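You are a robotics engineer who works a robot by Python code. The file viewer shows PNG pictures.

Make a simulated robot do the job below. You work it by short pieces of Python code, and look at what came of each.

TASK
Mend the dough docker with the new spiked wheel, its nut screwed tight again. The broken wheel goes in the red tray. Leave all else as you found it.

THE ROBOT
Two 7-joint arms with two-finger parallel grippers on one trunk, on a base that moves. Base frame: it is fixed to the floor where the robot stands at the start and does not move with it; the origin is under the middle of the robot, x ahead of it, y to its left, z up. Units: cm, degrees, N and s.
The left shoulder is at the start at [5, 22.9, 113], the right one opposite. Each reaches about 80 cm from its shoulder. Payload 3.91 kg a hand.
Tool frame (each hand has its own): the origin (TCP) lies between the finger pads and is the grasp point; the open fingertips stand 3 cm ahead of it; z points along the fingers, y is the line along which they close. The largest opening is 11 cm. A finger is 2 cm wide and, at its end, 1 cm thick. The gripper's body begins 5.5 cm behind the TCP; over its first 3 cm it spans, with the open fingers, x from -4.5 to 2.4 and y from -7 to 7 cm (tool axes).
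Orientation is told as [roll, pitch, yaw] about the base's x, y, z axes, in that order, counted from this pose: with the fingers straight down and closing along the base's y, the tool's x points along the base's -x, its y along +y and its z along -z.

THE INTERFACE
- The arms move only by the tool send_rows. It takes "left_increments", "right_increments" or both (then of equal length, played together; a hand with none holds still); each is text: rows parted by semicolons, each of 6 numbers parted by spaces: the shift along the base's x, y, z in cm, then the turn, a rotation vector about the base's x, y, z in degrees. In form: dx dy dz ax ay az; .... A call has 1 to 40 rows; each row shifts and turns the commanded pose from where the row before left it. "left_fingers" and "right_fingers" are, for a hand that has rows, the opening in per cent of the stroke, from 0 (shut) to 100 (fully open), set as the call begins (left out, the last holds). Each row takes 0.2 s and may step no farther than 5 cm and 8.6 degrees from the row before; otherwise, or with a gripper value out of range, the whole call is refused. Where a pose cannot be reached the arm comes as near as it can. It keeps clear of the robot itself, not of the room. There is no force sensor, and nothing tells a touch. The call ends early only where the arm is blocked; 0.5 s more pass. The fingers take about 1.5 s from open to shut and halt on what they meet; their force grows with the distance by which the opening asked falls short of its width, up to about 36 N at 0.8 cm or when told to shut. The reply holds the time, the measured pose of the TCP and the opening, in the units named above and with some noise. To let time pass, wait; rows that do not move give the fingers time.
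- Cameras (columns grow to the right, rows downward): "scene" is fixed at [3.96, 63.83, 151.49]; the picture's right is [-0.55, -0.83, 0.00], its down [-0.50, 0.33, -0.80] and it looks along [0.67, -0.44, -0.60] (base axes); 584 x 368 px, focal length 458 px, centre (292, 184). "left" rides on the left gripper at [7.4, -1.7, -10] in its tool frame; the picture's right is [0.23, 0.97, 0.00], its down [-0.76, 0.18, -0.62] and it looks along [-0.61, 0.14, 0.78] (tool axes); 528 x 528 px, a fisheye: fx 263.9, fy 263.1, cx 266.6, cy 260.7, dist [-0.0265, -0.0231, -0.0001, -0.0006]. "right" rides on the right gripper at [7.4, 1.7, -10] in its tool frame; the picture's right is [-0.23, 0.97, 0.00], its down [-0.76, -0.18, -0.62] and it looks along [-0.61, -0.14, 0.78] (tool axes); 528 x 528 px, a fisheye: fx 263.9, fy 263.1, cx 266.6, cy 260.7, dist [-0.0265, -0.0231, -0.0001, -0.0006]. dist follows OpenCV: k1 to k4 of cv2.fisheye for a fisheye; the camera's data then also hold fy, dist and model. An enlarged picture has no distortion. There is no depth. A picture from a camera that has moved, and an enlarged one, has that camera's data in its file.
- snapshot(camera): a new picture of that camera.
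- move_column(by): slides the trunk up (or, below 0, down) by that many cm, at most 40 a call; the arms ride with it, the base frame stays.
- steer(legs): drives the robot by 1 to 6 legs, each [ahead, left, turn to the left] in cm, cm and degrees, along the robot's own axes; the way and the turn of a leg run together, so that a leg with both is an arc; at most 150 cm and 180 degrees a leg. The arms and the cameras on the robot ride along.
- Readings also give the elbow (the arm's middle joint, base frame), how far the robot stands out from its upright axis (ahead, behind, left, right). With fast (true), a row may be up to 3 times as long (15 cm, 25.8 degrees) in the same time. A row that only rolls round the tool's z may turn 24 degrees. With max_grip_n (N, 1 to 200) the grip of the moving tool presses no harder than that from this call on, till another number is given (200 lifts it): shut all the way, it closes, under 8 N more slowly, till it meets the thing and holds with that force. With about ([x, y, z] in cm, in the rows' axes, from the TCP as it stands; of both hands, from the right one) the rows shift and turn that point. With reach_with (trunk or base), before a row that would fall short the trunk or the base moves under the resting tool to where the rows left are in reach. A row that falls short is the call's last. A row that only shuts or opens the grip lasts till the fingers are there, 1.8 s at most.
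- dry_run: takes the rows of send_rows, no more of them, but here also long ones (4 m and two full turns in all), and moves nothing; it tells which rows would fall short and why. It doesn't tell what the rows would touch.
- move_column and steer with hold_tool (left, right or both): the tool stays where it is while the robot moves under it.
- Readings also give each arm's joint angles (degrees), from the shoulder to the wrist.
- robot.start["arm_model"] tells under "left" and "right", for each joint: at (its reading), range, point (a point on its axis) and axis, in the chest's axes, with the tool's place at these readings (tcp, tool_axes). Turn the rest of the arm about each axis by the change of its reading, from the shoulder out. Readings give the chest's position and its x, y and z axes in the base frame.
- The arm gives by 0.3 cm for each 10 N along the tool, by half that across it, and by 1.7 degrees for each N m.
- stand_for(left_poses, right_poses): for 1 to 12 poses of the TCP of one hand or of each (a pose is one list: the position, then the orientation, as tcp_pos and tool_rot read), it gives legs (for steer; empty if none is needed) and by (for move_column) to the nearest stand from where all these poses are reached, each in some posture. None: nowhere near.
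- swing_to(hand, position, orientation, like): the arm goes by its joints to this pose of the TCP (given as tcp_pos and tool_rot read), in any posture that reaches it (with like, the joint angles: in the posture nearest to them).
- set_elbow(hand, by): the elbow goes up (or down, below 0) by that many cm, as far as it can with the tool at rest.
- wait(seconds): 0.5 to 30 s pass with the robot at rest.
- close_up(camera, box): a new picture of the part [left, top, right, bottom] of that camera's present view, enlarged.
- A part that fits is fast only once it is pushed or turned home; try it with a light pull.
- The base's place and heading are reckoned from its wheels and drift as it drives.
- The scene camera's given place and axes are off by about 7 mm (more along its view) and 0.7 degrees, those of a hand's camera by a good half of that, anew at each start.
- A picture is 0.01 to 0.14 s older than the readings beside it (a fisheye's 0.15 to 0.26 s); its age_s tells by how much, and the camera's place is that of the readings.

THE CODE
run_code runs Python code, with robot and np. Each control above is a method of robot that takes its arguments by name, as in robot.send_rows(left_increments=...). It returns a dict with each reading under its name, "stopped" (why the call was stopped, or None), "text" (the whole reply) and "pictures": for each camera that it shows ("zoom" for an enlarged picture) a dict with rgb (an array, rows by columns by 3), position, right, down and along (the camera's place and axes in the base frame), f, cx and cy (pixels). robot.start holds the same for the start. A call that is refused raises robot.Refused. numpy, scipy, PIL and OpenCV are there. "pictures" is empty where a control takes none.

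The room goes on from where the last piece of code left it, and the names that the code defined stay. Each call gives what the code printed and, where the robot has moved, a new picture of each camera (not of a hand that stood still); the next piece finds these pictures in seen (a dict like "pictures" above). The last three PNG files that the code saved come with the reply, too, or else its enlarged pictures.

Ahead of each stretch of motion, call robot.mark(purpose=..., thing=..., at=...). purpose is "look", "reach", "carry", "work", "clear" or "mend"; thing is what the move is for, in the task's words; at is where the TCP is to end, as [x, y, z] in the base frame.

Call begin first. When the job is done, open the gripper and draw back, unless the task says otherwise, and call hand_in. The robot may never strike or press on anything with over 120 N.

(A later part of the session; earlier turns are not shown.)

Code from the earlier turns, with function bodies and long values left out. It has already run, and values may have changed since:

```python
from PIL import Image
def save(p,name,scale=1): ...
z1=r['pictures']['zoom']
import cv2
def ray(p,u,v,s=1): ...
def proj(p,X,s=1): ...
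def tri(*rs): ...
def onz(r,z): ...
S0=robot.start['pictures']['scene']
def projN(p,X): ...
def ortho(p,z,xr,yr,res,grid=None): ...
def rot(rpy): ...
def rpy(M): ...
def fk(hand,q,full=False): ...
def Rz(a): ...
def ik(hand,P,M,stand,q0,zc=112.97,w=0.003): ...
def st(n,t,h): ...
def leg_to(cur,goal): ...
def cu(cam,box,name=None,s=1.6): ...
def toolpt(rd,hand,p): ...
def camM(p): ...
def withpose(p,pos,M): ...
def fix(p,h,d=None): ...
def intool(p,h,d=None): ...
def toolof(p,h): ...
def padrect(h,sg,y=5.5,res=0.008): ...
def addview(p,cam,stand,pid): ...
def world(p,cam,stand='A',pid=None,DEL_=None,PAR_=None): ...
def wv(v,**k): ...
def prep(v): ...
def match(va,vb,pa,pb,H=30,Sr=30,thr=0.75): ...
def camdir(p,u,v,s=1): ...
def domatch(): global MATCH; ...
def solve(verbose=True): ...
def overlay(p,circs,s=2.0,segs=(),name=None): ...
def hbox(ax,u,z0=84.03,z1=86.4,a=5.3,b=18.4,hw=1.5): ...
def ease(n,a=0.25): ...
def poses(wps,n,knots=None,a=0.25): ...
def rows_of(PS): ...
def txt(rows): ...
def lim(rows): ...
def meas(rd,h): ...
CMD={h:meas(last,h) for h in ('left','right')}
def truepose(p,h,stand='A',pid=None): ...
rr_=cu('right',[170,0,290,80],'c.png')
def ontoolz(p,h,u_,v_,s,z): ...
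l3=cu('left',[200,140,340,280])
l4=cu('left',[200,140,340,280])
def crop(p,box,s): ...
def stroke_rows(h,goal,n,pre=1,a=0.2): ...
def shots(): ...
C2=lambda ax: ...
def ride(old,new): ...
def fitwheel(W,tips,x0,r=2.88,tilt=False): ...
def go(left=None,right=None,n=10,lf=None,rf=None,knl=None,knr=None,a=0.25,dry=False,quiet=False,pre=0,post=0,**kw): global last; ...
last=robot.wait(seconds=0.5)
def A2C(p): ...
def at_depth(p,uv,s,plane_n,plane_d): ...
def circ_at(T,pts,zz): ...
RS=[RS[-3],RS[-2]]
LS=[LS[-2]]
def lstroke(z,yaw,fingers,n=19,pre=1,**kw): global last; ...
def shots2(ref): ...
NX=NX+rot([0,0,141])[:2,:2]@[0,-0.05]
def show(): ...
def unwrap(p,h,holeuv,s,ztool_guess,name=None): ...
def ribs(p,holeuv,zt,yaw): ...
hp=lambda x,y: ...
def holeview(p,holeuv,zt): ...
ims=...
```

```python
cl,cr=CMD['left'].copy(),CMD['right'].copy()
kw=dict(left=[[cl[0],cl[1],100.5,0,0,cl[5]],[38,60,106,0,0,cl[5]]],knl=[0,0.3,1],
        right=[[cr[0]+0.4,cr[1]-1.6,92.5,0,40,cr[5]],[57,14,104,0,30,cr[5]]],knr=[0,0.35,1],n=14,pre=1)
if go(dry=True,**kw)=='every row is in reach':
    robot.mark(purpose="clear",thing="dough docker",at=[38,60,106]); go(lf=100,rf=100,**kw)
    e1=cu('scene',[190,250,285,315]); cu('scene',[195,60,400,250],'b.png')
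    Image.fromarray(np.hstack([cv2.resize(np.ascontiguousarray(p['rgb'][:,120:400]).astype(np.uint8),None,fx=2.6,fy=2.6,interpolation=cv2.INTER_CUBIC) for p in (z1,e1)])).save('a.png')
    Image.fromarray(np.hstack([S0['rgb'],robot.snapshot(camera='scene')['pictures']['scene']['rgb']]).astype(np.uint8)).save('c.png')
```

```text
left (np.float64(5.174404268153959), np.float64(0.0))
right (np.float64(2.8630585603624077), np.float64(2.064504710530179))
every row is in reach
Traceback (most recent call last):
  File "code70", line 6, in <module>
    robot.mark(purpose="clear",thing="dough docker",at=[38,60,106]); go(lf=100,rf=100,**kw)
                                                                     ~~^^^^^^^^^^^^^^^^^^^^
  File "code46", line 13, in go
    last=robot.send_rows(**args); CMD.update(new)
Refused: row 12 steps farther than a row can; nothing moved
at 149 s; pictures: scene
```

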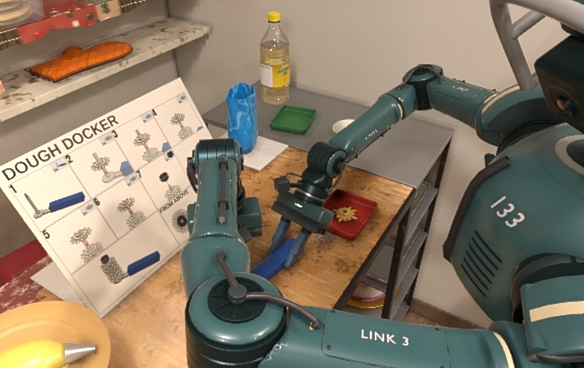

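```python
kw['n']=16
robot.mark(purpose="clear",thing="dough docker",at=[38,60,106]); go(lf=100,rf=100,**kw)
e1=cu('scene',[190,250,285,315]); cu('scene',[195,60,400,250],'b.png')
Image.fromarray(np.hstack([cv2.resize(np.ascontiguousarray(p['rgb'][:,120:400]).astype(np.uint8),None,fx=2.6,fy=2.6,interpolation=cv2.INTER_CUBIC) for p in (z1,e1)])).save('a.png')
Image.fromarray(np.hstack([S0['rgb'],robot.snapshot(camera='scene')['pictures']['scene']['rgb']]).astype(np.uint8)).save('c.png')
```

```text
left cmd [ 38.  60. 106.   0.   0. -23.] meas [ 38.08  59.85 105.68  -0.2    0.1  -23.2 ] open 11.01 q [105.8, 52.2, -90.4, 95.4, 101.0, -101.1, -18.3]
right cmd [ 57.  14. 104.   0.  30. -74.] meas [ 57.06  13.91 103.94   0.    30.4  -73.9 ] open 11.0 q [94.0, 81.0, -76.5, 137.8, -72.1, 71.1, -8.7]
at 154 s; pictures: scene, right, left, b.png, a.png, c.png
```

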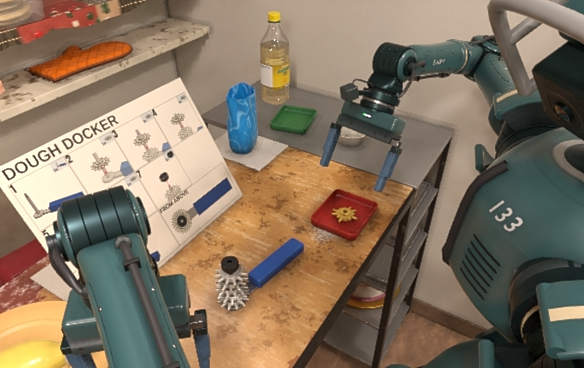

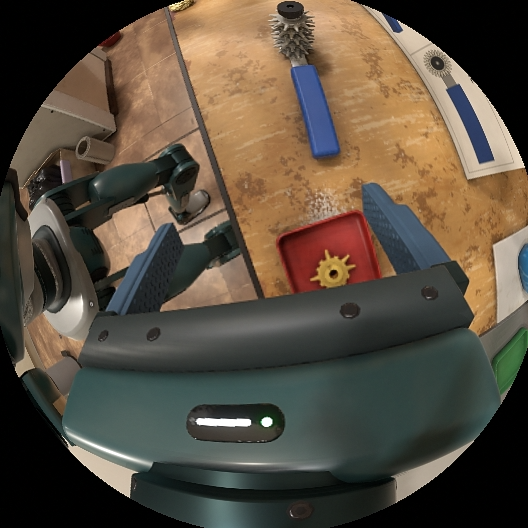

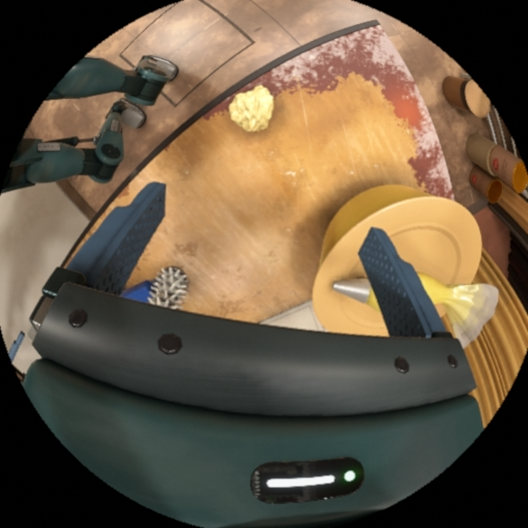

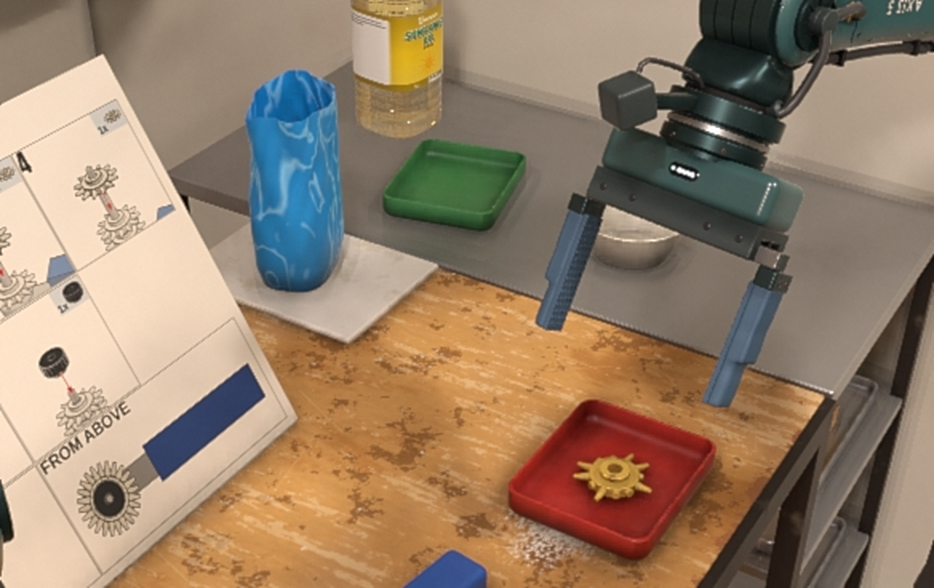

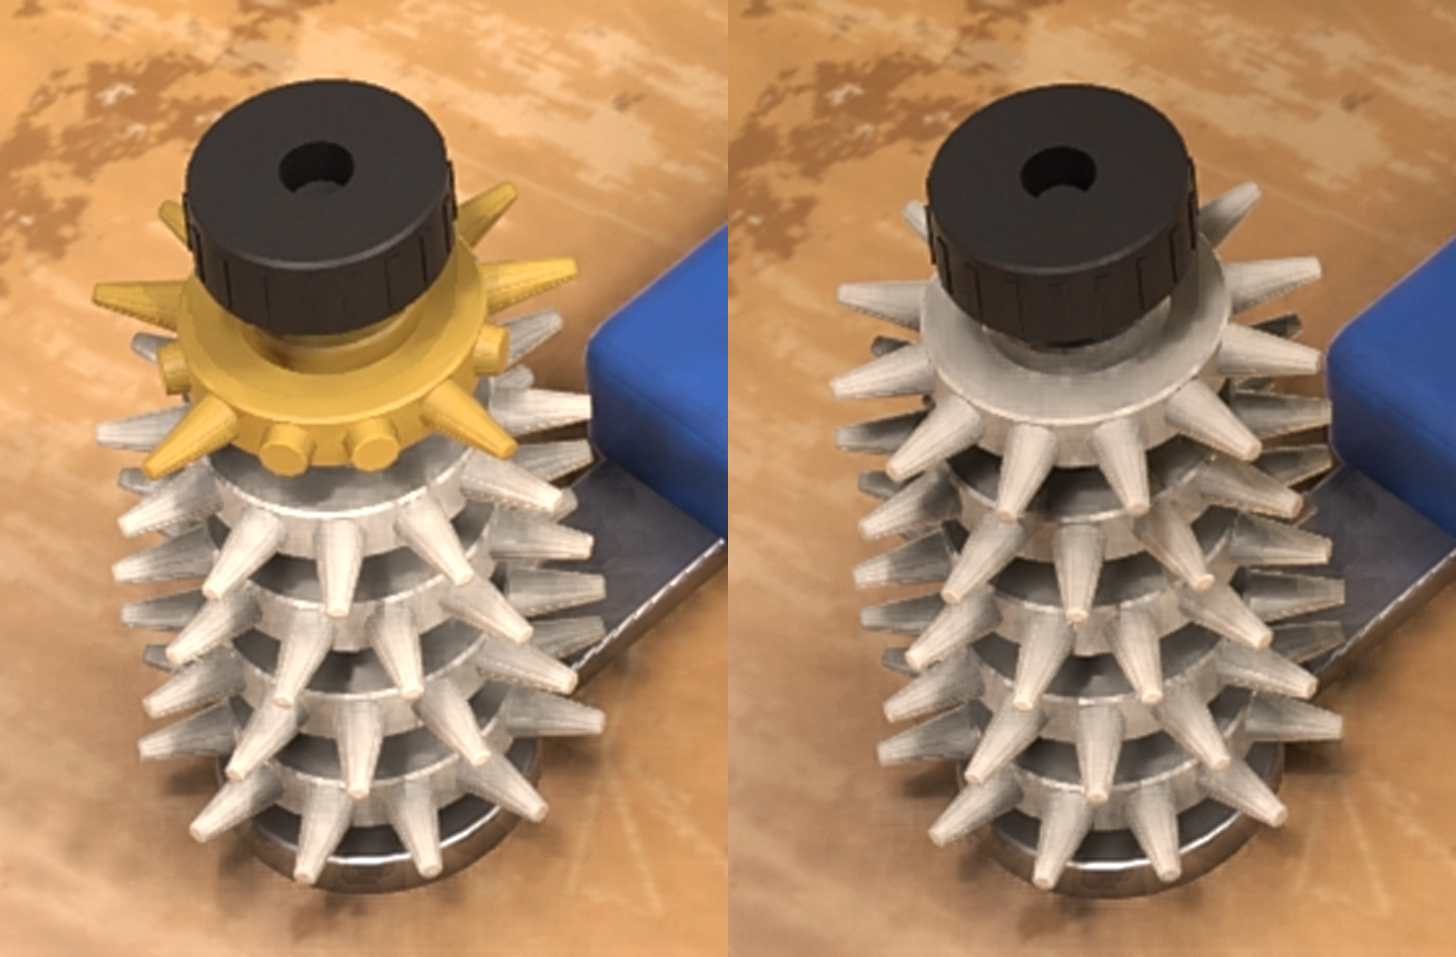

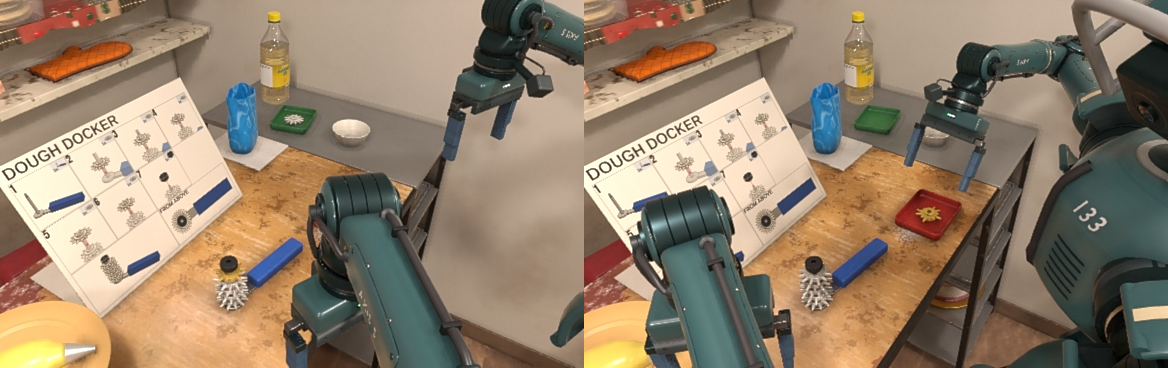

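Request:
hand_in()

```text
Handed in.
```

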